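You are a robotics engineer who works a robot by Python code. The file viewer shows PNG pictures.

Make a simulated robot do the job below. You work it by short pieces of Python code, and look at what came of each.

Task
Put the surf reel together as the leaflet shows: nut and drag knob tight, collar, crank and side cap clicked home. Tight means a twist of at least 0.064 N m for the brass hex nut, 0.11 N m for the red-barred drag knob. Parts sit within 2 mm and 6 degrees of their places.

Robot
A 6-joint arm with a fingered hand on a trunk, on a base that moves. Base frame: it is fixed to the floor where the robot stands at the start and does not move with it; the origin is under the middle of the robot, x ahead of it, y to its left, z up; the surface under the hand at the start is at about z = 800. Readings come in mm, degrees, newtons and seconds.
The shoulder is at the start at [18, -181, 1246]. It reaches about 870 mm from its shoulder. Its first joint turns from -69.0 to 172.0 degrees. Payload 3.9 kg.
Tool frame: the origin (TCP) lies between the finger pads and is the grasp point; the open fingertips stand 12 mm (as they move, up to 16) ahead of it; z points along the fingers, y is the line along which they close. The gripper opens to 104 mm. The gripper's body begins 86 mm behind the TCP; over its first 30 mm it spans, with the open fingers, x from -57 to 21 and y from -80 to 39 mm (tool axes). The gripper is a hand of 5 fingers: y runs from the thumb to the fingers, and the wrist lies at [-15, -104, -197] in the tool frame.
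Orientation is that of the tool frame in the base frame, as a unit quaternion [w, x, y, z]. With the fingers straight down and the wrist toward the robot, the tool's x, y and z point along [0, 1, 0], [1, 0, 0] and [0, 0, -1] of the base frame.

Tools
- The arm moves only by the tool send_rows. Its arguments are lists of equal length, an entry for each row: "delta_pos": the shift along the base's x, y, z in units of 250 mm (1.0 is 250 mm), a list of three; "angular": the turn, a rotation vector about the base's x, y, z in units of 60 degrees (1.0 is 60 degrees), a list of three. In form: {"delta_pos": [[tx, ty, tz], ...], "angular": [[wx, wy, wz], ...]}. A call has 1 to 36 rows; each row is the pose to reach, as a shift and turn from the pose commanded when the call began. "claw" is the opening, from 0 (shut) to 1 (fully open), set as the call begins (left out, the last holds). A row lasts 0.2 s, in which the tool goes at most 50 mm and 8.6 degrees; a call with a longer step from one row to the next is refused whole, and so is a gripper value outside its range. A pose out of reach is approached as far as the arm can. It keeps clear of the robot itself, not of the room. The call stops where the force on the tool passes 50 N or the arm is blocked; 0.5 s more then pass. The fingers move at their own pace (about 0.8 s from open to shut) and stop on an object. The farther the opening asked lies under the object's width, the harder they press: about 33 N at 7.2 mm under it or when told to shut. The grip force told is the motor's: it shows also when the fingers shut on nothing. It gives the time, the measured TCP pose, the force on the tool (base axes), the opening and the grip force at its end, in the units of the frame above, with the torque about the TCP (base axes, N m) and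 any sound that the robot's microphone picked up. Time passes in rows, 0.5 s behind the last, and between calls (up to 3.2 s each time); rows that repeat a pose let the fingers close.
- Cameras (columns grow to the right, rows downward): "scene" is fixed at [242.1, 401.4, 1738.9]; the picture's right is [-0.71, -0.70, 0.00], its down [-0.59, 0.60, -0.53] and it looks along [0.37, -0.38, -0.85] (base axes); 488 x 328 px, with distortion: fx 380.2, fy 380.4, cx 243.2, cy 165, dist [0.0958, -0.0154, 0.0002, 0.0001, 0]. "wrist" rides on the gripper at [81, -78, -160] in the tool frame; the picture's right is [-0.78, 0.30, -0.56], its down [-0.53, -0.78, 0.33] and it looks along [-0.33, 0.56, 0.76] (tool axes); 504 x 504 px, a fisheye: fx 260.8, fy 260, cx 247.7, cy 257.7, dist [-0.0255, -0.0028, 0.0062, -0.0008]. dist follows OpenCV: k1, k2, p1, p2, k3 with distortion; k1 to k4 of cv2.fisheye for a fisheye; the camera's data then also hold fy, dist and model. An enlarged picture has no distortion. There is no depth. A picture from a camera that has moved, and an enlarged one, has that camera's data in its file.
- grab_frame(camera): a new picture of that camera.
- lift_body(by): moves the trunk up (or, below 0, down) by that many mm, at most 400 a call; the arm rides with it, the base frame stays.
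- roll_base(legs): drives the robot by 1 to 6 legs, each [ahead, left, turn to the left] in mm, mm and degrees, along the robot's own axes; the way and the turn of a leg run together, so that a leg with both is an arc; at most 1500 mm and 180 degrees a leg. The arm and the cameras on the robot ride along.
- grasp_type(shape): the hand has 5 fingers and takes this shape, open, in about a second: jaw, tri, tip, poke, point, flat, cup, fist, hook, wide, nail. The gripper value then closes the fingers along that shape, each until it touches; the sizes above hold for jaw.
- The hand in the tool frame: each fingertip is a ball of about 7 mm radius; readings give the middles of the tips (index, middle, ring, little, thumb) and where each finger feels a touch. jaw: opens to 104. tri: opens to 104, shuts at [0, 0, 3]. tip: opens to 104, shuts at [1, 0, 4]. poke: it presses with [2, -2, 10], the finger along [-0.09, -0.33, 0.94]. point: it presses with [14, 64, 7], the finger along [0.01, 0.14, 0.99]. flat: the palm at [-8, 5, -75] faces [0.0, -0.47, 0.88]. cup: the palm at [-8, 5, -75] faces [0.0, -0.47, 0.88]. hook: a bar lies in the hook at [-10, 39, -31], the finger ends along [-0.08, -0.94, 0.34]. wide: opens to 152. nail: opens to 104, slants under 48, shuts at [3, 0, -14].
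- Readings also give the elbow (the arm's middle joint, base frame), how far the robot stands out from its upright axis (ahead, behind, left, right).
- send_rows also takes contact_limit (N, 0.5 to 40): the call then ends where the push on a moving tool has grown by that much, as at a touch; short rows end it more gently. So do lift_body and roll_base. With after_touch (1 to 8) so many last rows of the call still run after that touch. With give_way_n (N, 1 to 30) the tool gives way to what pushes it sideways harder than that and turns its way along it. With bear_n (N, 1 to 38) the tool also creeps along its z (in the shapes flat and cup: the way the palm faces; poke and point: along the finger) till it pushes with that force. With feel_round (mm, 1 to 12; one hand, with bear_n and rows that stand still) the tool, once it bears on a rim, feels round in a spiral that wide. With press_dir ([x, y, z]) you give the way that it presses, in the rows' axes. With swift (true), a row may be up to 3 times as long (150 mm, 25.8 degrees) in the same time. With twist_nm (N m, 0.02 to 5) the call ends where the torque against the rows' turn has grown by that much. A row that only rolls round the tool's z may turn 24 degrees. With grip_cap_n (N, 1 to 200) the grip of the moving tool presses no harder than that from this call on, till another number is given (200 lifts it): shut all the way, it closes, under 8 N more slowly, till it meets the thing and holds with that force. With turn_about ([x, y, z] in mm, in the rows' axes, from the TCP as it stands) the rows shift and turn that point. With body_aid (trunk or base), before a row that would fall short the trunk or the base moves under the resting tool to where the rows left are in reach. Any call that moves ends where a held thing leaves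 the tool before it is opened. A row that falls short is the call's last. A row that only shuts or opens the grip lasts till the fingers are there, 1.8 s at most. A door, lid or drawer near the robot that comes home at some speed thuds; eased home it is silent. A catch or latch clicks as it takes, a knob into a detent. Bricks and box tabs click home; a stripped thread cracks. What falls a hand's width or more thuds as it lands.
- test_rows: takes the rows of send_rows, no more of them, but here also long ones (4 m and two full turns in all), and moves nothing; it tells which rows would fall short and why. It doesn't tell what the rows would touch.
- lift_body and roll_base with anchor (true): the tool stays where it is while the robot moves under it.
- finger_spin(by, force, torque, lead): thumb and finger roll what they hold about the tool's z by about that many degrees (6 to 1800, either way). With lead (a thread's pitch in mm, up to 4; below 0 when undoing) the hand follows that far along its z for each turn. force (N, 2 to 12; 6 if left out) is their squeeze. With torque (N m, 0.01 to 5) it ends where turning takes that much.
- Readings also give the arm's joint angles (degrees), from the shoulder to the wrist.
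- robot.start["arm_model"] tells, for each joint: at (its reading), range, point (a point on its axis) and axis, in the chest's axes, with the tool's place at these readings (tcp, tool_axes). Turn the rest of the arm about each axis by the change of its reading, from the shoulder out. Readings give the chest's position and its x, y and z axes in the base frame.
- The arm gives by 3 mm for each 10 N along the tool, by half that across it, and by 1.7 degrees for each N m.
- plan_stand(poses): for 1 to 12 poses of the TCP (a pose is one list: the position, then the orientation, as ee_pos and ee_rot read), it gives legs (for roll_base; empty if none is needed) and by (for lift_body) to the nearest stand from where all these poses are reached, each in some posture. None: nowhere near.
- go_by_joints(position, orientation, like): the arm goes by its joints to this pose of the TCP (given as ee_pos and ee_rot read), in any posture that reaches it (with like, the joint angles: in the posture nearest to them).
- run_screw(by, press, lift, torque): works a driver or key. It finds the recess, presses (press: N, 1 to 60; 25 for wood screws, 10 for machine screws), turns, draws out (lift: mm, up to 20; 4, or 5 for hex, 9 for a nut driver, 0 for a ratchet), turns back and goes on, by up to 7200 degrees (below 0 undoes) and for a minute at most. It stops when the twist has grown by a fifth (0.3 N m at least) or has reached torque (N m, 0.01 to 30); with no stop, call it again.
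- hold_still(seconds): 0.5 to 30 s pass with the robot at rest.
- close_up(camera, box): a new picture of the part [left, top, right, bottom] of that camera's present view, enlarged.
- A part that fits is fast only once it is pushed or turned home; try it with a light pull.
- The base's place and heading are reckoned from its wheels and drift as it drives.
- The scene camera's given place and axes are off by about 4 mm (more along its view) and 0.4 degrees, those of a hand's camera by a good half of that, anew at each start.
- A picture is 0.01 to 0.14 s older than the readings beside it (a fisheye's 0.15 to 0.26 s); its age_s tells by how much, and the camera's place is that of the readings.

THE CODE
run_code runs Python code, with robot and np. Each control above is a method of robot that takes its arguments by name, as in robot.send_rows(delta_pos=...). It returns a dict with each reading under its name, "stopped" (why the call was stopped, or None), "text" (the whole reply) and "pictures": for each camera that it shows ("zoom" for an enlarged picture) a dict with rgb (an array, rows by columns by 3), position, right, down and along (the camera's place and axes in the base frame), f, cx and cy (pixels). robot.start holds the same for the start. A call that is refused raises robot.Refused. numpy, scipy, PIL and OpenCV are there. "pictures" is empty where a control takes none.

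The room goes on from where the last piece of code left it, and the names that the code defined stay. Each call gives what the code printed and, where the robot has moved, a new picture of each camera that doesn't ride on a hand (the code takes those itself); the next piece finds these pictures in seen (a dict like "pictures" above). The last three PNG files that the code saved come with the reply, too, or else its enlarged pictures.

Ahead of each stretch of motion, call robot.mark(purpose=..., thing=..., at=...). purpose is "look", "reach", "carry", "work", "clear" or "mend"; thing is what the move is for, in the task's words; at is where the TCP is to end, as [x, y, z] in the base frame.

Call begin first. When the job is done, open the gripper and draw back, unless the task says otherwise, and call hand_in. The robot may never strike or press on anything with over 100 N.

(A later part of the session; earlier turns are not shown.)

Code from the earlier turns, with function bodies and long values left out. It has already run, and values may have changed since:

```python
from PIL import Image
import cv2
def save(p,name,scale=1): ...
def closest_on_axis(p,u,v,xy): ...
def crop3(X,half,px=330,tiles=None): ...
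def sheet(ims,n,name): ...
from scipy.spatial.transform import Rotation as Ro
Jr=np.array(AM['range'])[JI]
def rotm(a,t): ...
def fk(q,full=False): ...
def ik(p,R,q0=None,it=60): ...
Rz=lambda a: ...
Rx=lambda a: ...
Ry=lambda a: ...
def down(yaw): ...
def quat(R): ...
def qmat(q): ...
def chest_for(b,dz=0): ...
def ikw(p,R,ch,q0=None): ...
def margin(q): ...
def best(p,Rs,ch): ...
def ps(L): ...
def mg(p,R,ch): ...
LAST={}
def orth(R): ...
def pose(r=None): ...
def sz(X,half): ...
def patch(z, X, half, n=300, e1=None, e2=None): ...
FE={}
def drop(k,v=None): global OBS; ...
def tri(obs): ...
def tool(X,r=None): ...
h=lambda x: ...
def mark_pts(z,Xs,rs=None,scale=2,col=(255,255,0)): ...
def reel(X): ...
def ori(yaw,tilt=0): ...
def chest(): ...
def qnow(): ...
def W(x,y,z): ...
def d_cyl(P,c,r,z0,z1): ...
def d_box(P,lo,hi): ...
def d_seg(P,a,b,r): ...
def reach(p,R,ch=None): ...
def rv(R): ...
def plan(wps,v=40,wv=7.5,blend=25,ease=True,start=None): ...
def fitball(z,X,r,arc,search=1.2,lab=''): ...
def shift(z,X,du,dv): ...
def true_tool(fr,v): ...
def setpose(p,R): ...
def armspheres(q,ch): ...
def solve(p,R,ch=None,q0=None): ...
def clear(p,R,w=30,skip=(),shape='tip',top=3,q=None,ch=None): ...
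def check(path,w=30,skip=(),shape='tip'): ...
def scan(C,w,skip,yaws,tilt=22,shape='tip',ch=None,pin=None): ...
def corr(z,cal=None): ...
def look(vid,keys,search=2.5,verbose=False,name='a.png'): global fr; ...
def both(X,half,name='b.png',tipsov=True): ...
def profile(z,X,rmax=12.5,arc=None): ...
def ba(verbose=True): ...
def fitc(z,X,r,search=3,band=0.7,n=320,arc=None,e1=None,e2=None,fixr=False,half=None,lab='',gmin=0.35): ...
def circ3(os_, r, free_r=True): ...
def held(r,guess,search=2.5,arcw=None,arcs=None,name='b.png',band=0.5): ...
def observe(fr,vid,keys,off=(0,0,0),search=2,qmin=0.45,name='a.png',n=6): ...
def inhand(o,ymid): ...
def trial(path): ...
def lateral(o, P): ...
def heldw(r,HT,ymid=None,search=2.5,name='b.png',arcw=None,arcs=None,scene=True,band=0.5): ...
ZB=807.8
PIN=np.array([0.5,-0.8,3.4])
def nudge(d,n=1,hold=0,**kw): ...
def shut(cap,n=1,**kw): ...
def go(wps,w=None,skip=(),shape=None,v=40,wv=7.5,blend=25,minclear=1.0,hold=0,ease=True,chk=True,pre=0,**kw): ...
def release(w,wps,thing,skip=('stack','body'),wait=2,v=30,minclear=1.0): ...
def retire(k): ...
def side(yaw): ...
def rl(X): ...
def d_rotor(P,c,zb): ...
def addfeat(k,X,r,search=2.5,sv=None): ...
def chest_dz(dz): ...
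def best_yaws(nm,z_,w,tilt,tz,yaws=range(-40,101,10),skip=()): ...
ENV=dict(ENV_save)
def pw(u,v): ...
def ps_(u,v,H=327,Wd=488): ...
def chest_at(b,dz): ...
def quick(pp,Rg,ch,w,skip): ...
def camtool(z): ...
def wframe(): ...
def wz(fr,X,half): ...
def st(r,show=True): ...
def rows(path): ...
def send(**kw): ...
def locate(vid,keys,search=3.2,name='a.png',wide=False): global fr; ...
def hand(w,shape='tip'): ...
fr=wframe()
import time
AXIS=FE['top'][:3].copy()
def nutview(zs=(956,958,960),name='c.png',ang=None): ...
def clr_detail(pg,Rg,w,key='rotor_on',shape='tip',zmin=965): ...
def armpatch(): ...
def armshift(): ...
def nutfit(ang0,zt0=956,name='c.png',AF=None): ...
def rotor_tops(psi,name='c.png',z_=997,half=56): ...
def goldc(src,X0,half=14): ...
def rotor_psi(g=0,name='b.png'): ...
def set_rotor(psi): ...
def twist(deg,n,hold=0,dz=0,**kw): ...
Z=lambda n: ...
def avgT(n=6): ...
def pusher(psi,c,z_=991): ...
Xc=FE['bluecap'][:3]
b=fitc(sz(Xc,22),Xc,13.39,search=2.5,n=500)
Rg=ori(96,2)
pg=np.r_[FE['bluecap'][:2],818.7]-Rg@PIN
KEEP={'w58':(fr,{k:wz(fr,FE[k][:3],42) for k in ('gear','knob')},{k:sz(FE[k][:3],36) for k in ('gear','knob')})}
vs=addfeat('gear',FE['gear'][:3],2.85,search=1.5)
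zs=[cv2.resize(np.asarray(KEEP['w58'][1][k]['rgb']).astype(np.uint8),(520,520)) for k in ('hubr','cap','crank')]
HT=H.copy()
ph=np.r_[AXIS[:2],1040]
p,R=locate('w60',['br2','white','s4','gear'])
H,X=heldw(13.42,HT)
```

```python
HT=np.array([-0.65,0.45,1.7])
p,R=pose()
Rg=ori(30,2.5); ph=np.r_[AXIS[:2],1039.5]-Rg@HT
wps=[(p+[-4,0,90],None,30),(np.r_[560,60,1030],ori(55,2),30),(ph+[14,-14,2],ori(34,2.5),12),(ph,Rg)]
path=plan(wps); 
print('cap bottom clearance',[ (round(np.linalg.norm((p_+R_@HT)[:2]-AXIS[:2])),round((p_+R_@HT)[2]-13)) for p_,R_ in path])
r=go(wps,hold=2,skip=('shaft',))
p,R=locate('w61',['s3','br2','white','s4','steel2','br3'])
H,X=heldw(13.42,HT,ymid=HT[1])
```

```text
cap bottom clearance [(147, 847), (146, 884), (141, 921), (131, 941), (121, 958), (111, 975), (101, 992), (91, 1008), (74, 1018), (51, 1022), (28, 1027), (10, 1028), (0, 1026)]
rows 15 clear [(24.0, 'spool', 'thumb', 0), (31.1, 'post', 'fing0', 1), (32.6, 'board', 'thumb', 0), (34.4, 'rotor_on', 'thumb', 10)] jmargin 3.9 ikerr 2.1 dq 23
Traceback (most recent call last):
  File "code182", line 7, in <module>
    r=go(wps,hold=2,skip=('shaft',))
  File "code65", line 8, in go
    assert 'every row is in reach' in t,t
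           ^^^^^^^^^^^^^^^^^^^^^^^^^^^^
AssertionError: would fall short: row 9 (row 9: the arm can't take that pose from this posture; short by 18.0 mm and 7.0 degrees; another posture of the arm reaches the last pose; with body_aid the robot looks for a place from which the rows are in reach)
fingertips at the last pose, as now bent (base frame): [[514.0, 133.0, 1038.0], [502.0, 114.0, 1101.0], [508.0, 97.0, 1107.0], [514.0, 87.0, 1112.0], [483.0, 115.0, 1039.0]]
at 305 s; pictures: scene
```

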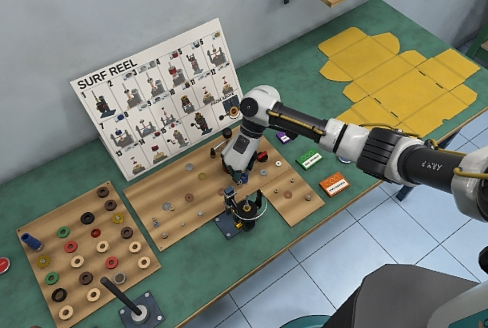

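```python
print(Jr)
for (x_,y_) in ((590,40),(560,60),(530,90),(499,121)):
    for z_ in (960,1000,1040):
        out=[]
        for yaw in (0,15,30,45,60,75,90):
            q,e=solve(np.array([x_,y_,z_]),ori(yaw,2),q0=np.array([0,25,120,20,-80,10.])); m=margin(q)
            out.append('%d:%s'%(yaw,('%d(j%d)'%(m.min(),m.argmin())) if e<1 else 'X'))
        print(x_,y_,z_,' '.join(out))
```

```text
[[ -66.  170.]
 [ -23.  147.]
 [   2.  144.]
 [-164.  164.]
 [-115.  115.]
 [-172.  172.]]
590 40 960 0:26(j2) 15:26(j2) 30:27(j2) 45:30(j2) 60:34(j2) 75:40(j2) 90:32(j4)
590 40 1000 0:21(j2) 15:21(j2) 30:22(j2) 45:25(j2) 60:30(j2) 75:36(j2) 90:32(j4)
590 40 1040 0:17(j2) 15:17(j2) 30:X 45:X 60:27(j2) 75:33(j2) 90:32(j4)
560 60 960 0:22(j2) 15:21(j2) 30:21(j2) 45:23(j2) 60:27(j2) 75:32(j2) 90:36(j4)
560 60 1000 0:17(j2) 15:16(j2) 30:16(j2) 45:19(j2) 60:23(j2) 75:28(j2) 90:35(j2)
560 60 1040 0:13(j2) 15:11(j2) 30:13(j2) 45:X 60:X 75:25(j2) 90:32(j2)
530 90 960 0:19(j2) 15:17(j2) 30:17(j2) 45:18(j2) 60:21(j2) 75:26(j2) 90:31(j2)
530 90 1000 0:14(j2) 15:12(j2) 30:12(j2) 45:13(j2) 60:17(j2) 75:21(j2) 90:27(j2)
530 90 1040 0:10(j2) 15:7(j2) 30:7(j2) 45:10(j2) 60:13(j2) 75:18(j2) 90:24(j2)
499 121 960 0:17(j2) 15:14(j2) 30:13(j2) 45:14(j2) 60:16(j2) 75:20(j2) 90:24(j2)
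499 121 1000 0:12(j2) 15:9(j2) 30:8(j2) 45:9(j2) 60:11(j2) 75:15(j2) 90:20(j2)
499 121 1040 0:9(j2) 15:5(j2) 30:4(j2) 45:4(j2) 60:7(j2) 75:12(j2) 90:17(j2)
at 305 s; pictures: none, as the robot has not moved
```

```python
p,R=pose()
Rg=ori(24,2.5); ph=np.r_[AXIS[:2],1039.5]-Rg@HT
wps=[(p+[-2,0,60],ori(85,2),25),(np.r_[585,48,965],ori(35,2),30),(np.r_[548,78,1032],ori(18,2),25),(ph+[14,-12,1.5],ori(22,2.5),12),(ph,Rg)]
path=plan(wps); 
print('cap bottom clearance',[ (round(np.linalg.norm((p_+R_@HT)[:2]-AXIS[:2])),round((p_+R_@HT)[2]-13)) for p_,R_ in path])
r=go(wps,hold=2,skip=('shaft',))
p,R=locate('w61',['s3','br2','white','s4','steel2','br3'])
H,X=heldw(13.42,HT,ymid=HT[1])
```

```text
cap bottom clearance [(147, 847), (146, 882), (142, 896), (137, 905), (133, 915), (128, 924), (123, 933), (118, 942), (110, 955), (93, 980), (71, 1008), (36, 1024), (12, 1027), (0, 1026)]
rows 16 clear [(24.5, 'spool', 'thumb', 0), (32.4, 'post', 'fing0', 0), (32.5, 'rotor_on', 'thumb', 11), (32.8, 'board', 'thumb', 0)] jmargin 4.3 ikerr 0.2 dq 13
t 309.4 p [ 500.1  125.2 1042.7] z [-0.018, 0.031, -0.999] yaw 23.9 F [-0.7, -0.7, 0.3] T [-0.01, -0.01, -0.01] w 21.2 gf 5.9  
   > mean force: [0.02, -0.22, -0.16]
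   > touch: [[0.2, 12.6, 3.7], -, -, -, [0.0, -11.6, 3.6]]
   > joints allow a turn about the tool's z of: [20.0, -110.0]
   > stops so far: 1
   err [1.68 3.2  1.47] [-0.52  0.02 -0.07]
s3(-0.7,0.6 r2.88 q1.0) br2(-0.6,0.2 r12.33 q0.9) white(-0.4,0.1 r8.01 q1.0) s4(-0.5,-0.0 r2.44 q0.9) steel2(-0.7,0.6 r11.93 q0.8) br3(-0.6,0.7 r12.01 q0.9)
read [ 500.1  125.2 1042.7] cam [ 499.66  125.35 1043.16] cmd [ 498.95  124.51 1042.07] TRUE [ 500.34  124.77 1042.68] +- [0.34 0.39 0.24] rot mrad [ 0.53 -0.59 -0.57] maxres 0.14
ymid 0.45 in hand [-0.48  0.45  1.89] r at that depth 13.47 q 0.7 OFF [ 1.84  2.91 21.32]
  scene at that height OFF [ 1.37  3.59 21.32] q 0.76 r 13.45 | triangulated [ 1.7   3.16 21.08] gap 0.36 tilt [-2.84  1.78]
at 309 s; pictures: scene, a.png, b.png
```

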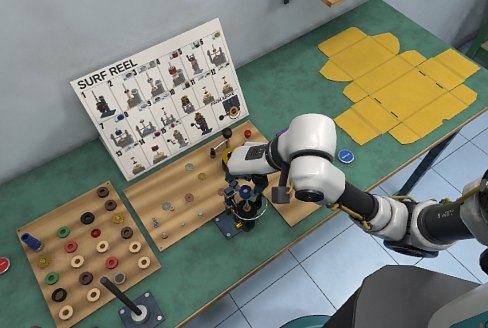

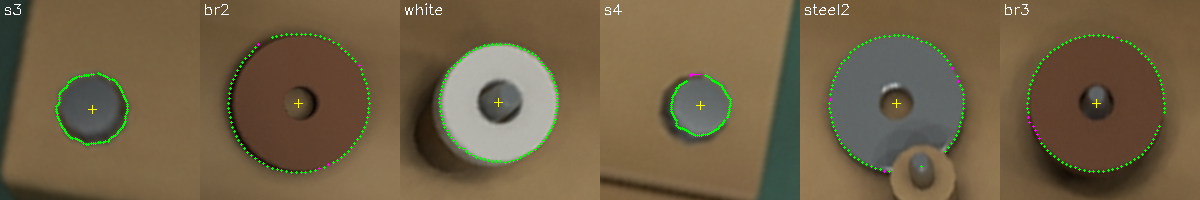

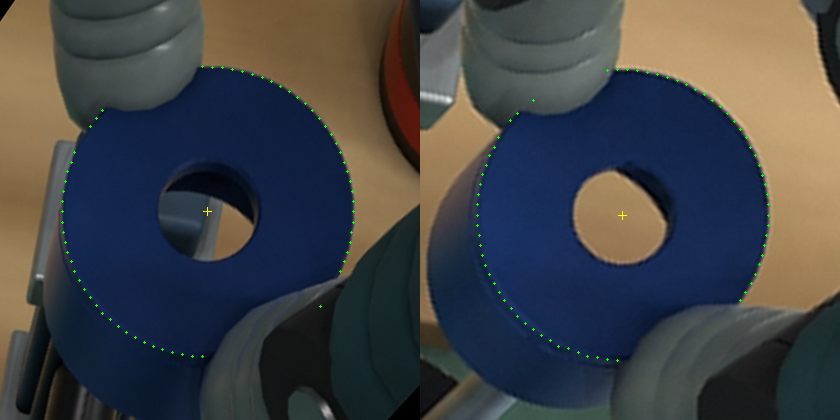

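```python
HT=np.array([-0.5,0.45,1.85])
def at(z_,R_,off=(0,0)): return np.r_[AXIS[:2]+np.array(off),z_]-R_@HT
Rg=ori(30,5)
wps=[(at(1034,R),R,2),(at(1012,R),R,5),(at(979,Rg),Rg)]
r=go(wps,v=6,wv=2,ease=False,hold=2,skip=('shaft',),contact_limit=2.5)
p,R=locate('w62',['s3','br2','white','s4','steel2','br3'])
H,X=heldw(13.42,HT,ymid=HT[1])
```

```text
rows 13 clear [(6.7, 'rotor_on', 'thumb', 10), (23.4, 'stack', 'thumb', 10), (50.9, 'body', 'thumb', 10), (58.7, 'stem', 'fing0', 10)] jmargin 4.9 ikerr 0.2 dq 4
t 312.5 p [496.6 120.5 981.5] z [-0.042, 0.075, -0.996] yaw 30.1 F [0.4, -0.4, 0.0] T [0.03, 0.0, -0.02] w 21.8 gf 5.9  
   > mean force: [-0.58, 0.0, -0.45]
   > touch: [[0.1, 14.3, 4.2], -, -, -, [-0.1, -10.3, 3.3]]
   > joints allow a turn about the tool's z of: [30.0, -100.0]
   > stops so far: 1
   err [-1.91 -1.22  0.61] [-0.03 -0.09  0.09]
s3(1.8,-0.1 r2.91 q1.0) br2(0.4,-0.6 r12.35 q0.9) white(0.5,-1.0 r8.03 q1.0) s4(0.3,-1.0 r2.44 q0.9) steel2(2.1,-0.5 r12.04 q0.7) br3(1.6,-0.8 r12.06 q0.9)
read [496.6 120.5 981.5] cam [496.42 120.34 981.26] cmd [497.12 121.47 980.28] TRUE [496.07 120.75 980.45] +- [0.28 0.34 0.23] rot mrad [-0.69  1.4   2.54] maxres 0.12
ymid 0.45 in hand [0.13 0.45 0.13] r at that depth 13.13 q 0.5 OFF [ -2.68  -0.56 -39.13]
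  scene at that height OFF [ -2.44  -0.08 -39.13] q 0.48 r 13.16 | triangulated [ -1.89  -0.67 -40.56] gap 0.08 tilt [ 1.44 -1.16]
at 313 s; pictures: scene, a.png, b.png
```

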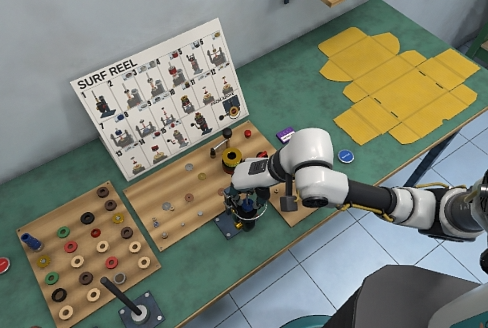

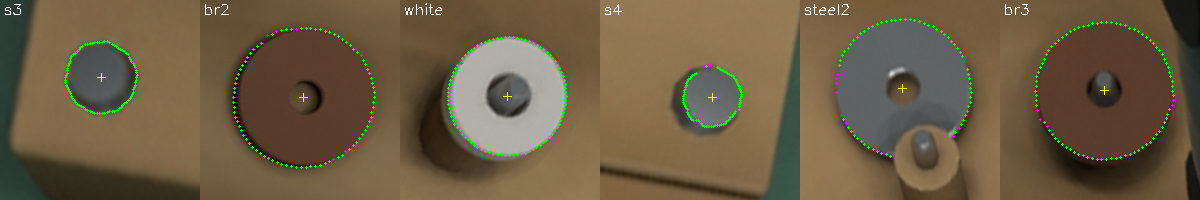

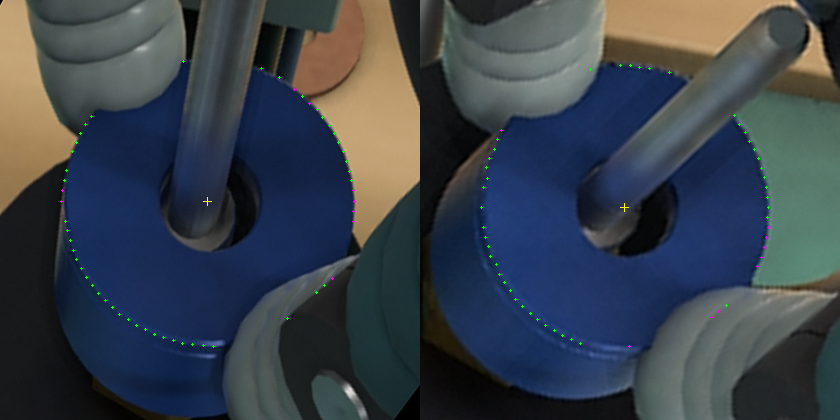

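```python
r=send(delta_pos=(np.array([[2.0,0.7,-0.5],[2.0,0.7,-2],[2.0,0.7,-5],[2.0,0.7,-8],[2.0,0.7,-11],[2.0,0.7,-11],[2.0,0.7,-11]])/250).tolist(),angular=[[0,0,0]]*7,contact_limit=2)
p,R=locate('w63',['s3','br2','white','s4','steel2','br3'])
H,X=heldw(13.42,HT+[0,1.2,0],ymid=1.5); print(LAST['fingertips'])
```

```text
t 313.9 p [499.9 122.6 976.7] z [-0.042, 0.075, -0.996] yaw 30.1 F [0.3, 0.2, 1.8] T [0.02, 0.01, -0.01] w 20.7 gf 6.1 STOP: stopped in row 4: the force on the tool changed by as much as was asked; the commanded pose now lies on the row's line, as far along as the tool got
   > touch: [[-0.4, 14.0, 3.6], -, -, -, [-0.7, -11.4, 3.5]]
   > joints allow a turn about the tool's z of: [30.0, -100.0]
   > stops so far: 1
   > stopped in row 4: the force on the tool changed by as much as was asked; the commanded pose now lies on the row's line, as far along as the tool got
s3(1.5,-0.3 r2.91 q1.0) br2(0.6,-1.1 r12.07 q0.8) white(0.5,-0.8 r8.00 q1.0) s4(0.4,-0.9 r2.44 q0.9) steel2(1.6,-0.7 r11.99 q0.7) br3(1.2,-0.8 r12.01 q0.9)
read [499.9 122.6 976.7] cam [500.31 122.2  977.65] cmd [499.9 122.6 976.7] TRUE [499.7  123.07 976.99] +- [0.26 0.35 0.22] rot mrad [-1.45  0.07  1.17] maxres 0.2
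ymid 1.5 in hand [-0.7  1.5  2.4] r at that depth 13.53 q 0.6 OFF [  2.19   1.74 -44.91]
  scene at that height OFF [  1.67   1.44 -44.91] q 0.57 r 13.47 | triangulated [  1.17   1.97 -43.3 ] gap 0.06 tilt [1.56 0.99]
[[0.0, 18.0, 4.3], [-7.6, -1.5, -58.5], [-25.1, -5.3, -65.9], [-37.2, -5.0, -70.7], [0.6, -17.0, 3.6]]
at 314 s; pictures: scene, a.png, b.png
```

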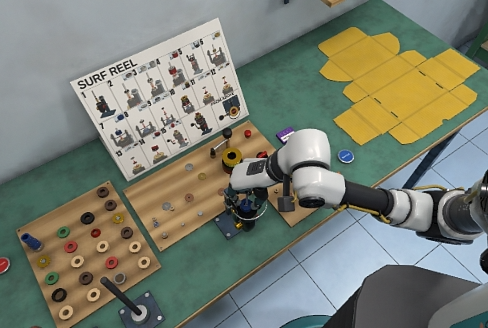

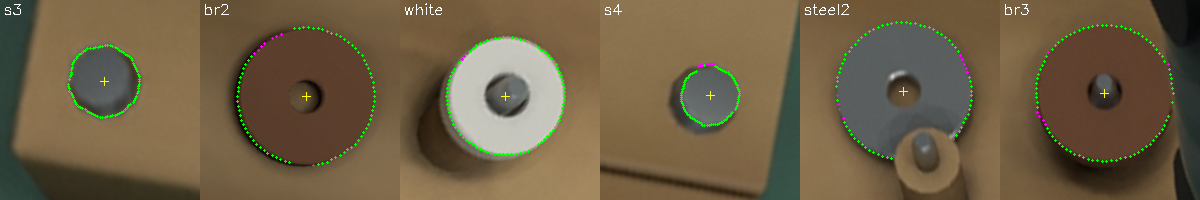

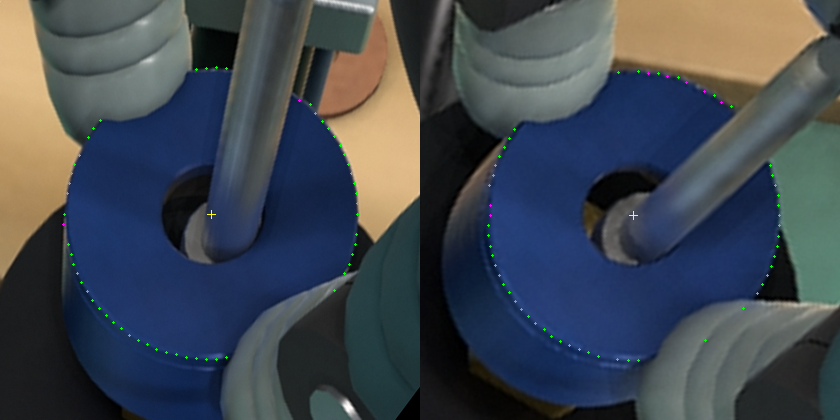

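```python
d=np.array([-1.1,-1.7,0])
r=send(delta_pos=(np.array([d+[0,0,0.4],d+[0,0,0.4],d+[0,0,-2],d+[0,0,-5],d+[0,0,-8],d+[0,0,-8],d+[0,0,-8]])/250).tolist(),angular=[[0,0,0]]*7,contact_limit=2.5)
p,R=locate('w64',['s3','br2','white','s4','steel2','br3'])
H,X=heldw(13.42,HT+[0,0.7,0],ymid=0.9); print(LAST['fingertips'])
```

```text
t 316.3 p [497.6 119.2 970. ] z [-0.042, 0.075, -0.996] yaw 30.1 F [-0.6, 1.2, 0.4] T [-0.02, -0.01, -0.01] w 20.5 gf 5.7  
   > mean force: [0.19, 0.03, 0.01]
   > touch: [[0.1, 14.0, 4.6], -, -, -, [-0.3, -10.9, 2.7]]
   > joints allow a turn about the tool's z of: [30.0, -100.0]
   > stops so far: 1
s3(-0.7,0.5 r2.92 q1.0) br2(-1.3,0.2 r12.34 q0.9) white(-1.3,0.1 r8.00 q1.0) s4(-1.5,0.1 r2.44 q0.9) steel2(-0.6,0.3 r12.00 q0.7) br3(-0.9,0.1 r12.01 q0.9)
read [497.6 119.2 970. ] cam [496.78 119.77 969.72] cmd [498.8 120.9 968.7] TRUE [498.03 119.53 969.33] +- [0.25 0.32 0.21] rot mrad [-0.71 -0.04  1.07] maxres 0.1
ymid 0.9 in hand [0.36 0.9  1.75] r at that depth 13.52 q 0.47 OFF [ -0.51  -1.24 -51.84]
  scene at that height OFF [ -0.21  -1.23 -51.84] q 0.58 r 13.42 | triangulated [ -0.08  -1.37 -52.43] gap 0.09 tilt [ 1.09 -1.46]
[[0.0, 19.6, 4.5], [-7.6, -1.5, -58.5], [-25.1, -5.3, -65.9], [-37.2, -5.0, -70.7], [0.6, -17.0, 3.6]]
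at 316 s; pictures: scene, a.png, b.png
```

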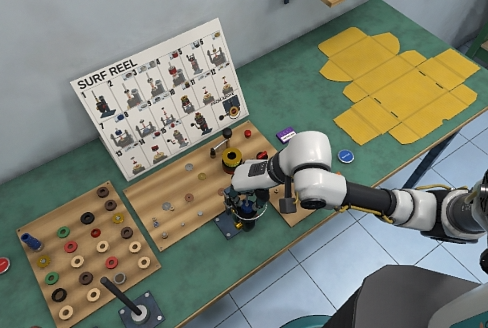

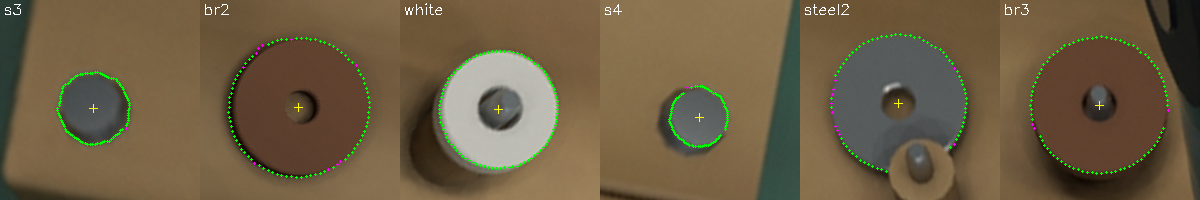

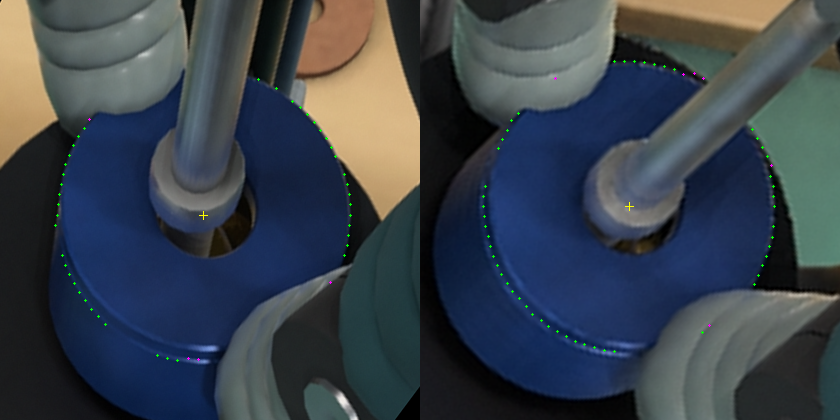

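```python
r=nudge([0.2,0.6,-6],n=3,hold=1,contact_limit=1.8)
p,R=locate('w65',['s3','br2','white','s4','steel2','br3'])
H,X=heldw(13.42,HT+[0.6,0.7,0],ymid=1.2); print(LAST['fingertips'])
for tilt in (6,):
    print('gear tilt',tilt); scan(np.r_[FE['gear'][:2],818.2],30,('board',),range(20,111,10),tilt=tilt)
```

```text
t 317.6 p [496.7 121.  963.8] z [-0.042, 0.075, -0.996] yaw 30.1 F [0.3, 0.3, 0.5] T [-0.03, 0.0, 0.0] w 18.7 gf 5.5 STOP: stopped in row 4: the force on the tool changed by as much as was asked; the commanded pose now lies on the row's line, as far along as the tool got
   > touch: [[0.5, 12.6, 4.1], -, -, -, [0.6, -12.6, 2.6]]
   > joints allow a turn about the tool's z of: [30.0, -100.0]
   > stops so far: 1
   > stopped in row 4: the force on the tool changed by as much as was asked; the commanded pose now lies on the row's line, as far along as the tool got
s3(2.5,-0.1 r2.93 q1.0) br2(1.7,-1.0 r12.38 q0.8) white(2.0,-1.3 r8.04 q0.9) s4(1.4,-0.8 r2.94 q1.0) steel2(3.0,-0.4 r12.02 q0.7) br3(2.6,-0.6 r12.03 q0.7)
read [496.7 121.  963.8] cam [498.98 120.43 965.51] cmd [496.7 121.  963.8] TRUE [497.52 121.06 964.67] +- [0.26 0.32 0.22] rot mrad [-0.79  0.92  1.02] maxres 0.3
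ymid 1.2 in hand [-1.05  1.2   2.66] r at that depth 13.61 q 0.63 OFF [ -0.09  -0.71 -57.52]
  scene at that height OFF [ -0.54  -0.93 -57.52] q 0.63 r 13.56 | triangulated [ -0.93  -0.51 -56.21] gap 0.06 tilt [-0.16  0.71]
[[1.2, 18.2, 4.2], [-7.6, -1.5, -58.5], [-25.1, -5.3, -65.9], [-37.2, -5.0, -70.7], [-1.2, -16.2, 2.4]]
gear tilt 6
   20 50 [-16, 42, 94, 38, -39, 15] [(4.6, 'knob', 'curl1'), (18.2, 'spool', 'fing0'), (29.2, 'white', 'thumb')]
   30 51 [-15, 45, 92, 52, -40, -2] [(6.8, 'knob', 'curl1'), (17.9, 'spool', 'fing0'), (25.3, 'white', 'thumb')]
   40 54 [-12, 47, 89, 65, -43, -19] [(6.9, 'knob', 'curl2'), (19.4, 'spool', 'fing0'), (21.4, 'white', 'thumb')]
   50 58 [-8, 48, 85, 74, -49, -35] [(8.5, 'knob', 'curl2'), (18.1, 'white', 'thumb'), (22.3, 'spool', 'prox2')]
   60 59 [-4, 47, 80, 80, -56, -49] [(9.3, 'knob', 'curl2'), (15.4, 'white', 'thumb'), (17.6, 'spool', 'prox2')]
   70 50 [2, 46, 74, 82, -65, -61] [(10.3, 'knob', 'curl2'), (10.8, 'spool', 'curl3'), (13.8, 'white', 'thumb')]
   80 41 [8, 44, 68, 81, -74, -72] [(5.1, 'spool', 'curl3'), (8.1, 'knob', 'thumb'), (13.4, 'white', 'thumb')]
   90 32 [14, 42, 62, 78, -83, -83] [(2.5, 'spool', 'curl3'), (3.1, 'knob', 'thumb'), (14.2, 'white', 'thumb')]
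   100 25 [20, 39, 55, 73, -90, -94] [(-2.1, 'knob', 'thumb'), (3.7, 'spool', 'curl3'), (16.2, 'white', 'thumb')]
   110 19 [27, 37, 47, 67, -96, -105] [(-7.2, 'knob', 'thumb'), (7.8, 'spool', 'curl3'), (19.1, 'white', 'thumb')]
at 318 s; pictures: scene, a.png, b.png
```

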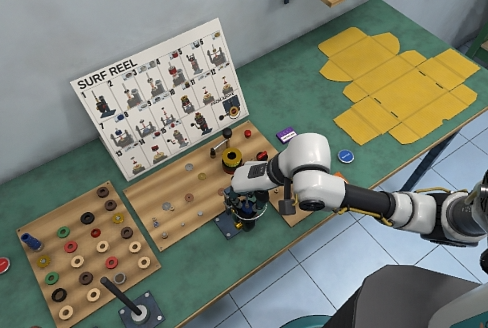

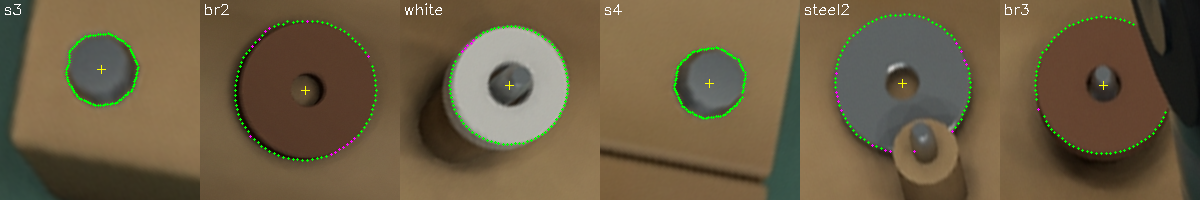

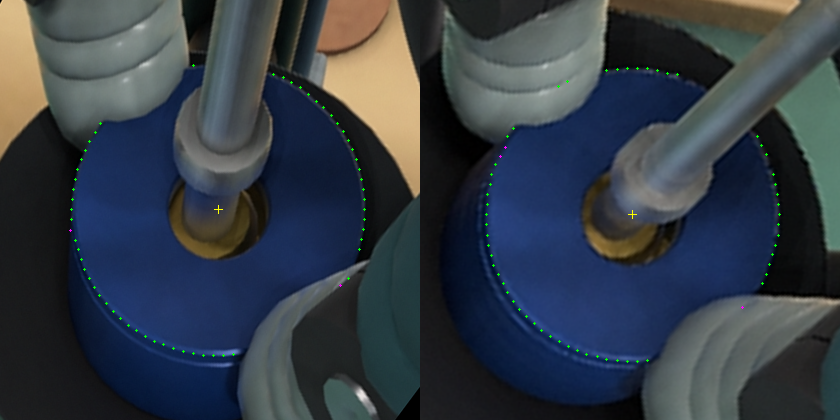

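```python
ENV['bluecap_on']=lambda P:d_cyl(P,AXIS,13.6,949,962.5)
ENV['knob']=lambda P:np.minimum(d_cyl(P,(623.5,-75),17.5,ZB,822),d_box(P,None) if False else d_seg(P,(626,-62,828),(623,-88,828),7))
ENV['gear']=lambda P:d_cyl(P,FE['gear'],10.6,ZB,820)
def leave(p,R,yaw=None,zt=1018,out=16):
    a2=np.r_[p[:2],zt]; dX=-R[:,0].copy(); dX[2]=0; dX/=np.linalg.norm(dX)
    return [(a2,None,8),(a2+out*dX+[0,0,2],None,12)]
p,R=pose(); Rg=ori(42,4); pg=np.r_[FE['gear'][:2],818.0]-Rg@PIN
wps=leave(p,R)+[(np.r_[545,45,1005],ori(26,4),35),(pg+[0,0,80],Rg,30),(pg+[0,0,16],Rg)]
robot.mark(purpose='reach',thing='ratchet gear',at=pg.round().tolist())
r=go(wps,w=31,pre=2,hold=2,skip=('bluecap_on','gear'),minclear=-1,grip_cap_n=20)
p,R=locate('w66',['br2','white','s4','gear']); print('off',p-pg)
Xc=np.r_[AXIS[:2],962.5]; b=fitc(sz(Xc,22),Xc,13.45,search=2.5,n=400); print('cap',b['C']-AXIS,b['q']); psi=rotor_psi(2,None)
both(FE['gear'][:3],40); Image.fromarray(b['vis']).save('c.png')
```

```text
rows 15 clear [(-2.9, 'rotor_on', 'thumb', 0), (1.6, 'shaft', 'curl1', 0), (8.5, 'stack', 'thumb', 0), (18.1, 'board', 'thumb', 12)] jmargin 6.2 ikerr 9.2 dq 31
Traceback (most recent call last):
  File "code189", line 10, in <module>
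    r=go(wps,w=31,pre=2,hold=2,skip=('bluecap_on','gear'),minclear=-1,grip_cap_n=20)
  File "code65", line 6, in go
    assert c>=minclear,'clearance'
           ^^^^^^^^^^^
AssertionError: clearance
at 318 s; pictures: none, as the robot has not moved
```

```python
import io,contextlib
def pathscore(path,w,skip,shape='tip',i0=0,start=None,q0=None):
    q=qnow() if q0 is None else q0; ch=chest(); pp,Rp=start or pose(); dq=0; me=0; mm=99; cl=(99,); tot=0
    for i,(p_,R_) in enumerate(path):
        for t in (0.5,1):
            pi=pp+(p_-pp)*t; Ri=Ro.from_rotvec(rv(R_@Rp.T)*t).as_matrix()@Rp
            q2,e=ikw(pi,Ri,ch,q); d=np.abs(q2-q); dq=max(dq,2*d.max()); tot+=np.linalg.norm(d); q=q2; mm=min(mm,margin(q).min()); me=max(me,e)
            if i>=i0:
                c=clear(pi,Ri,w,skip,shape,1,q,ch)[0]
                if c[0]<cl[0]: cl=c+(i,)
        pp,Rp=p_,R_
    return dict(n=len(path),dq=round(dq),tot=round(tot),err=round(me,1),mm=round(mm,1),cl=cl)
def search(pre,mids,post,w,skip,shape='tip',i0=0,top=5,**kw):
    out=[]
    for m in mids:
        s=pathscore(plan(pre+m+post,**kw),w,skip,shape,i0); out.append((s['tot']+2*s['dq']+(1000 if s['err']>0.6 else 0)+(300 if s['mm']<3 else 0)+8*max(0,12-s['cl'][0]),len(out),s,m))
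    out.sort(key=lambda o:o[0])
    for o in out[:top]: print(round(o[0]),o[2],[(np.round(w_[0]).tolist(),round(np.degrees(np.arctan2(w_[1][1,1],w_[1][0,1])))) for w_ in o[3]])
    return out[0][3]
p,R=pose(); t0=time.time()
a0=p+R[:,1]*1.2
pre=[(a0,None,1),(np.r_[a0[:2],1018],None,8)]
mids=[[(np.array([x_,y_,1019.]),ori(yw,4),14),(np.array([x2,y2,z2]),ori(yw2,4),40)] for (x_,y_,yw) in ((515,100,24),(520,100,10)) for (x2,y2,z2) in ((560,55,990),(575,50,960),(570,20,950)) for yw2 in (5,20,35)]
post=[(pg+[0,0,60],Rg,30),(pg+[0,0,16],Rg)]
m=search(pre,mids,post,29,('bluecap_on','gear','board','shaft'),i0=3); print(time.time()-t0)
```

```text
155 {'n': 10, 'dq': 13, 'tot': 129, 'err': np.float64(0.2), 'mm': np.float64(6.6), 'cl': (16.0, 'rotor_on', 'thumb', 3)} [([515.0, 100.0, 1019.0], 24), ([575, 50, 960], 35)]
174 {'n': 10, 'dq': 20, 'tot': 134, 'err': np.float64(0.2), 'mm': np.float64(6.6), 'cl': (14.0, 'rotor_on', 'thumb', 3)} [([515.0, 100.0, 1019.0], 24), ([575, 50, 960], 20)]
178 {'n': 10, 'dq': 18, 'tot': 142, 'err': np.float64(0.2), 'mm': np.float64(6.6), 'cl': (21.6, 'rotor_on', 'thumb', 3)} [([515.0, 100.0, 1019.0], 24), ([560, 55, 990], 35)]
179 {'n': 10, 'dq': 17, 'tot': 145, 'err': np.float64(0.2), 'mm': np.float64(6.5), 'cl': (15.2, 'rotor_on', 'thumb', 3)} [([515.0, 100.0, 1019.0], 24), ([570, 20, 950], 35)]
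184 {'n': 10, 'dq': 19, 'tot': 146, 'err': np.float64(0.2), 'mm': np.float64(6.6), 'cl': (18.9, 'rotor_on', 'thumb', 3)} [([515.0, 100.0, 1019.0], 24), ([560, 55, 990], 20)]
1.1224632263183594
at 318 s; pictures: none, as the robot has not moved
```

```python
robot.mark(purpose='reach',thing='ratchet gear',at=pg.round().tolist())
r=go(pre+m+post,w=29.5,pre=2,hold=2,skip=('bluecap_on','gear'),minclear=-2.6,grip_cap_n=20,v=34)
p,R=locate('w66',['br2','white','s4','gear']); print('off',p-pg)
Xc=np.r_[AXIS[:2],962.5]; b=fitc(sz(Xc,22),Xc,13.45,search=2.5,n=400); print('cap',b['C']-AXIS,b['q']); psi=rotor_psi(2,None)
both(FE['gear'][:3],40); Image.fromarray(b['vis']).save('c.png')
```

```text
rows 16 clear [(-2.5, 'rotor_on', 'thumb', 0), (1.6, 'shaft', 'curl1', 0), (8.2, 'stack', 'thumb', 0), (18.1, 'board', 'thumb', 13)] jmargin 6.9 ikerr 0.1 dq 11
t 321.5 p [591.2 -40.9 835.7] z [-0.046, 0.054, -0.998] yaw 41.8 F [0.6, -0.2, 0.3] T [0.0, -0.01, 0.03] w 28.6 gf 0.1  
   > mean force: [-0.24, -0.81, -0.2]
   > joints allow a turn about the tool's z of: [210.0, -90.0]
   > stops so far: 1
   err [ 3.36 -1.28 -1.66] [ 0.09 -0.02 -0.21]
br2(-1.0,0.3 r11.89 q0.9) white(-0.9,0.4 r7.98 q0.9) s4(-0.9,0.2 r2.41 q1.0) gear(-0.6,0.3 r2.78 q0.7)
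read [591.2 -40.9 835.7] cam [588.63 -40.34 835.85] cmd [587.02 -39.68 836.49] TRUE [589.59 -40.68 835.55] +- [0.11 0.09 0.26] rot mrad [-0.3   0.    0.01] maxres 0.14
off [ 1.75 -1.06 14.19]
cap [  0.16  -0.54 -56.95] 0.8444444444444444
rotor psi 2.3 rho 38.17
at 322 s; pictures: scene, a.png, b.png, c.png
```

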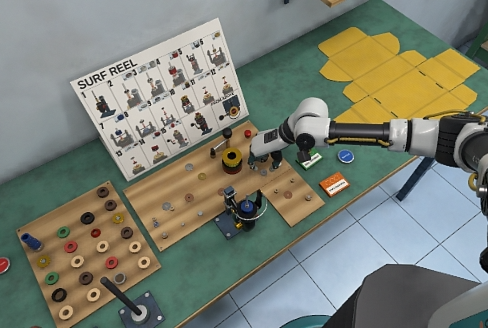

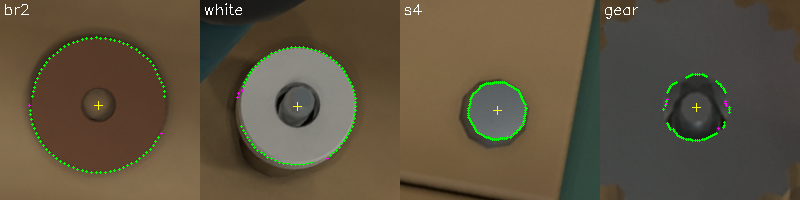

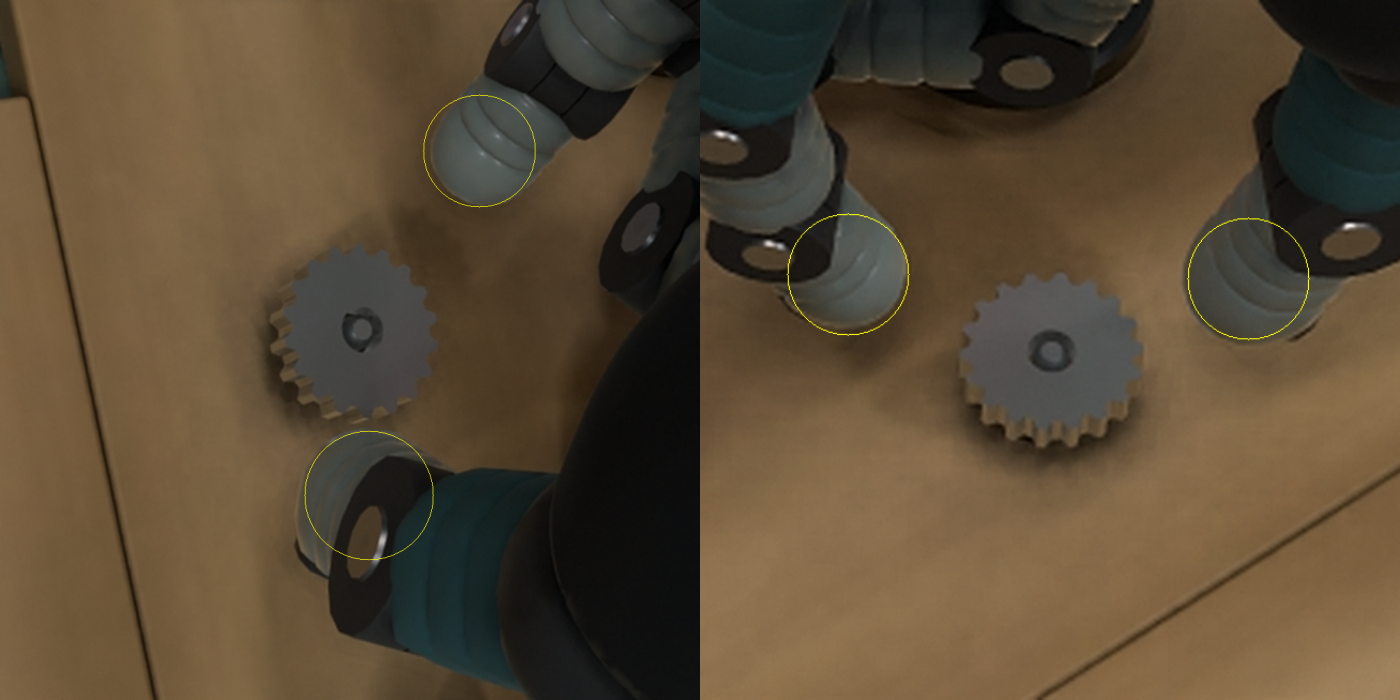

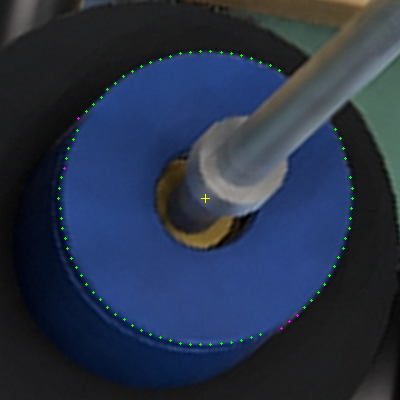

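```python
KEEP['s322']={k:sz(X_,hf) for k,X_,hf in (('hubg',W(0,35,880),16),('hubr',W(0,-35,880),16),('cap',np.array([706,-108,825.]),16),('crank',np.array([722,-12,860.]),60))}
def descend(pg,Rg,skip,lim=1.5,v=5,**kw):
    p,R=pose(); wps=[(np.r_[pg[:2],max(pg[2]+3,p[2]-5)],Rg,2),(pg,Rg)]
    return go(wps,v=v,ease=False,skip=skip,contact_limit=lim,hold=2,**kw)
r=descend(pg+[0,0,-0.3],Rg,('gear','board'))
p,R=locate('w67',['br2','white','s4','gear']); print('off',p-pg,'gear in hand',R.T@(FE['gear'][:3]-p),LAST['fingertips'])
```

```text
rows 5 clear [(16.5, 'knob', 'curl2', 2), (20.3, 'spool', 'fing0', 0), (21.1, 'white', 'thumb', 2), (46.5, 'crank', 'prox3', 0)] jmargin 52.3 ikerr 0.0 dq 5
t 322.7 p [587.4 -40.4 822.6] z [-0.044, 0.054, -0.998] yaw 42.2 F [0.2, 0.3, -0.7] T [-0.01, -0.03, 0.03] w 28.6 gf 0.1  
   > mean force: [-0.18, -0.02, 0.13]
   > joints allow a turn about the tool's z of: [200.0, -90.0]
   > stops so far: 1
   err [-0.44 -0.78  1.54] [ 0.15 -0.18  0.19]
br2(-0.5,-1.2 r11.94 q0.9) white(-0.1,-1.4 r8.02 q0.7) s4(-0.2,-1.6 r2.43 q1.0) gear(0.2,-1.3 r2.77 q0.7)
read [587.4 -40.4 822.6] cam [586.85 -39.81 822.92] cmd [585.28 -38.61 822.  ] TRUE [587.39 -38.62 821.99] +- [0.11 0.09 0.25] rot mrad [-0.12 -0.1   0.02] maxres 0.15
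off [-0.45  1.    0.64] gear in hand [-0.46 -1.14  2.17] [[0.0, 22.0, 4.8], [-9.0, -4.4, -46.7], [-24.8, -6.6, -55.8], [-36.2, -7.4, -62.3], [0.0, -23.1, 2.4]]
at 323 s; pictures: scene, a.png
```

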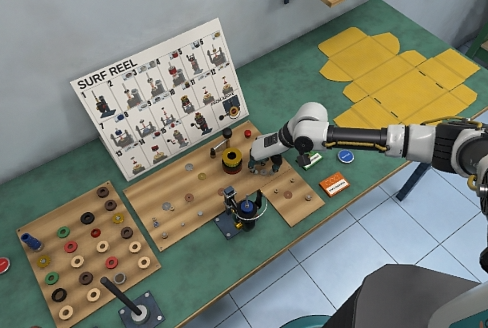

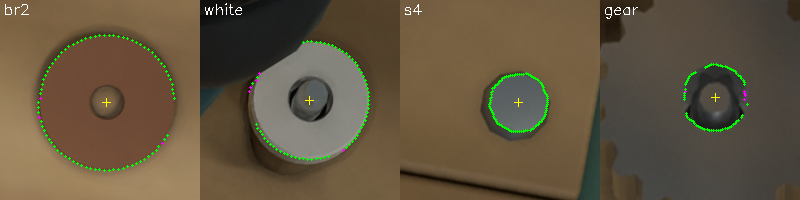

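```python
r=shut(5,n=4)
robot.mark(purpose='carry',thing='ratchet gear',at=np.r_[AXIS[:2],1028].round().tolist())
r=send(delta_pos=(np.array([[0,0,2],[0,0,6],[0,0,12],[0,0,18],[0,0,18],[0,0,18]])/250).tolist(),angular=[[0,0,0]]*6)
retire('gear'); GEAR0=FE['gear'].copy()
p,R=locate('w68',['br2','white','s4'])
H,X=heldw(2.77,np.array([-0.4,-0.5,2.2]),search=2); print(LAST['fingertips']); both(X,22,'c.png')
```

```text
t 324.6 p [587.3 -40.4 822.7] z [-0.044, 0.054, -0.998] yaw 42.2 F [-0.3, -0.5, 0.4] T [0.01, 0.0, -0.03] w 11.7 gf 4.2  
   > mean force: [-0.09, -0.11, 0.1]
   > touch: [[-0.6, 8.3, 3.8], -, -, -, [0.6, -8.3, 2.9]]
   > joints allow a turn about the tool's z of: [200.0, -90.0]
   > stops so far: 1
tips [-0.1, 14.0, 3.9] [-0.1, -15.4, 3.3]
t 326.0 p [587.1 -39.4 841.9] z [-0.044, 0.054, -0.998] yaw 42.2 F [0.3, 0.1, -0.1] T [0.01, 0.03, 0.0] w 11.7 gf 5.0  
   > mean force: [-0.09, 0.42, 0.41]
   > touch: [[0.1, 9.5, 4.2], -, -, -, [0.8, -9.2, 2.8]]
   > joints allow a turn about the tool's z of: [160.0, -100.0]
   > stops so far: 1
br2(-0.7,1.1 r11.96 q0.9) white(-0.1,0.9 r8.02 q0.9) s4(-0.2,0.6 r2.43 q1.0)
read [587.1 -39.4 841.9] cam [586.77 -37.11 842.59] cmd [585.28 -38.61 840.  ] TRUE [587.47 -38.25 841.42] +- [0.12 0.12 0.33] rot mrad [ 0.35 -0.23 -0.55] maxres 0.09
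ymid -0.2 in hand [-0.35 -0.2   1.57] r at that depth 2.76 q 0.96 OFF [  88.41 -160.22 -179.63]
  scene at that height OFF [  87.93 -160.08 -179.63] q 0.79 r 2.69 | triangulated [  88.07 -160.13 -179.45] gap 0.21 tilt [-5.07  5.44]
[[-0.1, 14.0, 3.9], [-8.3, -2.7, -56.7], [-24.6, -5.8, -63.6], [-37.0, -5.5, -69.4], [-0.1, -15.4, 3.3]]
at 326 s; pictures: scene, a.png, b.png, c.png
```

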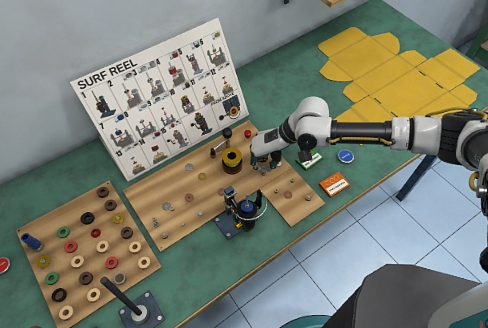

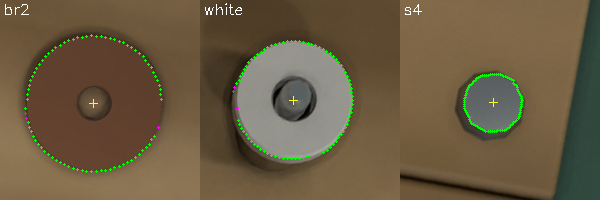

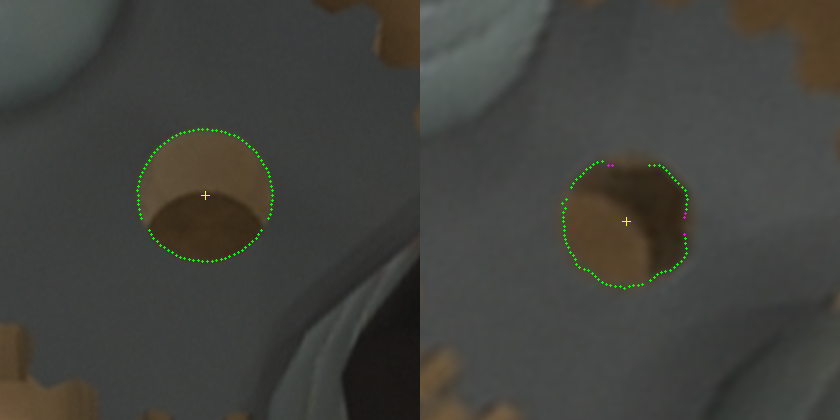

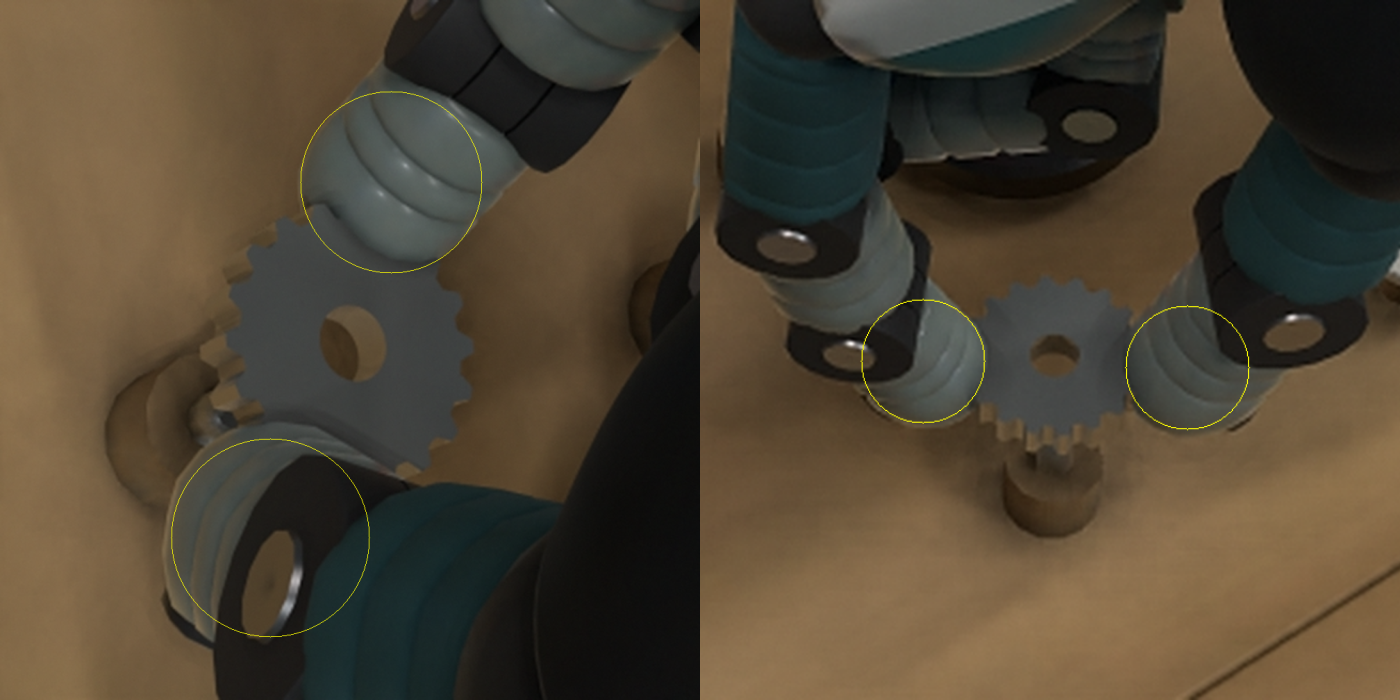

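```python
HT=np.array([-0.4,-0.35,1.55]); TILT=4
def to_reel(ztop,yaw=24,tilt=4,w=None,shape='tip',skip=('shaft',),roll=0,lift=50,run=True,bias=(0,0),**kw):
    p,R=pose(); w=w or LAST['gripper_width']; Rg=ori(yaw,tilt)@Rx(roll); ph=at(ztop,Rg,bias)
    y0=np.degrees(np.arctan2(R[1,1],R[0,1])); u=(p-ph)[:2]/np.linalg.norm((p-ph)[:2])
    pre=[(p+[0,0,lift],None,25)]; mids=[]
    for d1 in (70,95):
      for z1 in (975,1000,1020):
        for yw in (yaw-12,yaw,(yaw+y0)/2):
            mids.append([(np.r_[ph[:2]+u*d1,z1],ori(yw,tilt)@Rx(roll),30),(np.r_[ph[:2]+u*26,ph[2]+3],Rg,14)])
    m=search(pre,mids,[(ph,Rg)],w,skip,shape,i0=1,top=2)
    wps=pre+m+[(ph,Rg)]
    print('held height by distance',[(round(np.linalg.norm((p_+R_@HT)[:2]-AXIS[:2])),round((p_+R_@HT)[2])) for p_,R_ in plan(wps)][-6:])
    if run: return go(wps,hold=3,skip=skip,shape=shape,**kw)
    return wps
MAP=['s3','br2','white','s4','steel2','br3']
r=to_reel(1029)
p,R=locate('w69',MAP)
H,X=heldw(2.77,HT,ymid=HT[1],search=2)
```

```text
198 {'n': 9, 'dq': 19, 'tot': 160, 'err': np.float64(0.2), 'mm': np.float64(5.5), 'cl': (16.3, 'rotor_on', 'thumb', 6)} [([533.0, 61.0, 1000.0], 24), ([512.0, 99.0, 1034.0], 24)]
198 {'n': 9, 'dq': 17, 'tot': 142, 'err': np.float64(0.1), 'mm': np.float64(5.5), 'cl': (9.2, 'rotor_on', 'thumb', 6)} [([533.0, 61.0, 975.0], 33), ([512.0, 99.0, 1034.0], 24)]
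held height by distance [(121, 950), (93, 976), (65, 1002), (35, 1025), (11, 1030), (0, 1029)]
rows 12 clear [(16.3, 'rotor_on', 'thumb', 6), (29.2, 'spool', 'fing0', 0), (31.6, 'board', 'thumb', 0), (33.7, 'knob', 'fing0', 0)] jmargin 5.5 ikerr 0.2 dq 19
t 328.7 p [ 495.9  119.3 1030.7] z [-0.035, 0.063, -0.997] yaw 24.0 F [0.4, 0.5, -0.3] T [0.02, 0.01, -0.02] w 11.7 gf 4.8  
   > mean force: [-0.34, -0.42, -0.08]
   > touch: [[0.9, 9.5, 4.0], -, -, -, [1.8, -9.3, 2.7]]
   > joints allow a turn about the tool's z of: [20.0, -110.0]
   > stops so far: 1
   err [-3.37 -2.76  0.13] [-0.02  0.39  0.03]
s3(0.2,0.3 r2.90 q1.0) br2(-0.6,0.5 r12.30 q0.9) white(-0.7,0.3 r7.99 q1.0) s4(-0.8,0.3 r2.43 q0.9) steel2(0.1,0.1 r11.93 q0.8) br3(-0.1,0.1 r12.01 q0.9)
read [ 495.9  119.3 1030.7] cam [ 496.42  120.43 1030.68] cmd [ 497.08  121.7  1029.15] TRUE [ 496.68  120.   1030.56] +- [0.32 0.38 0.24] rot mrad [-0.31 -0.03  2.13] maxres 0.12
ymid -0.35 in hand [-0.52 -0.35  1.1 ] r at that depth 2.74 q 0.79 OFF [-2.54 -2.2   9.98]
  scene at that height OFF [-2.6  -1.75  9.98] q 0.84 r 2.76 | triangulated [-2.13 -2.27  9.02] gap 0.17 tilt [-3.72  5.38]
at 329 s; pictures: scene, a.png, b.png
```

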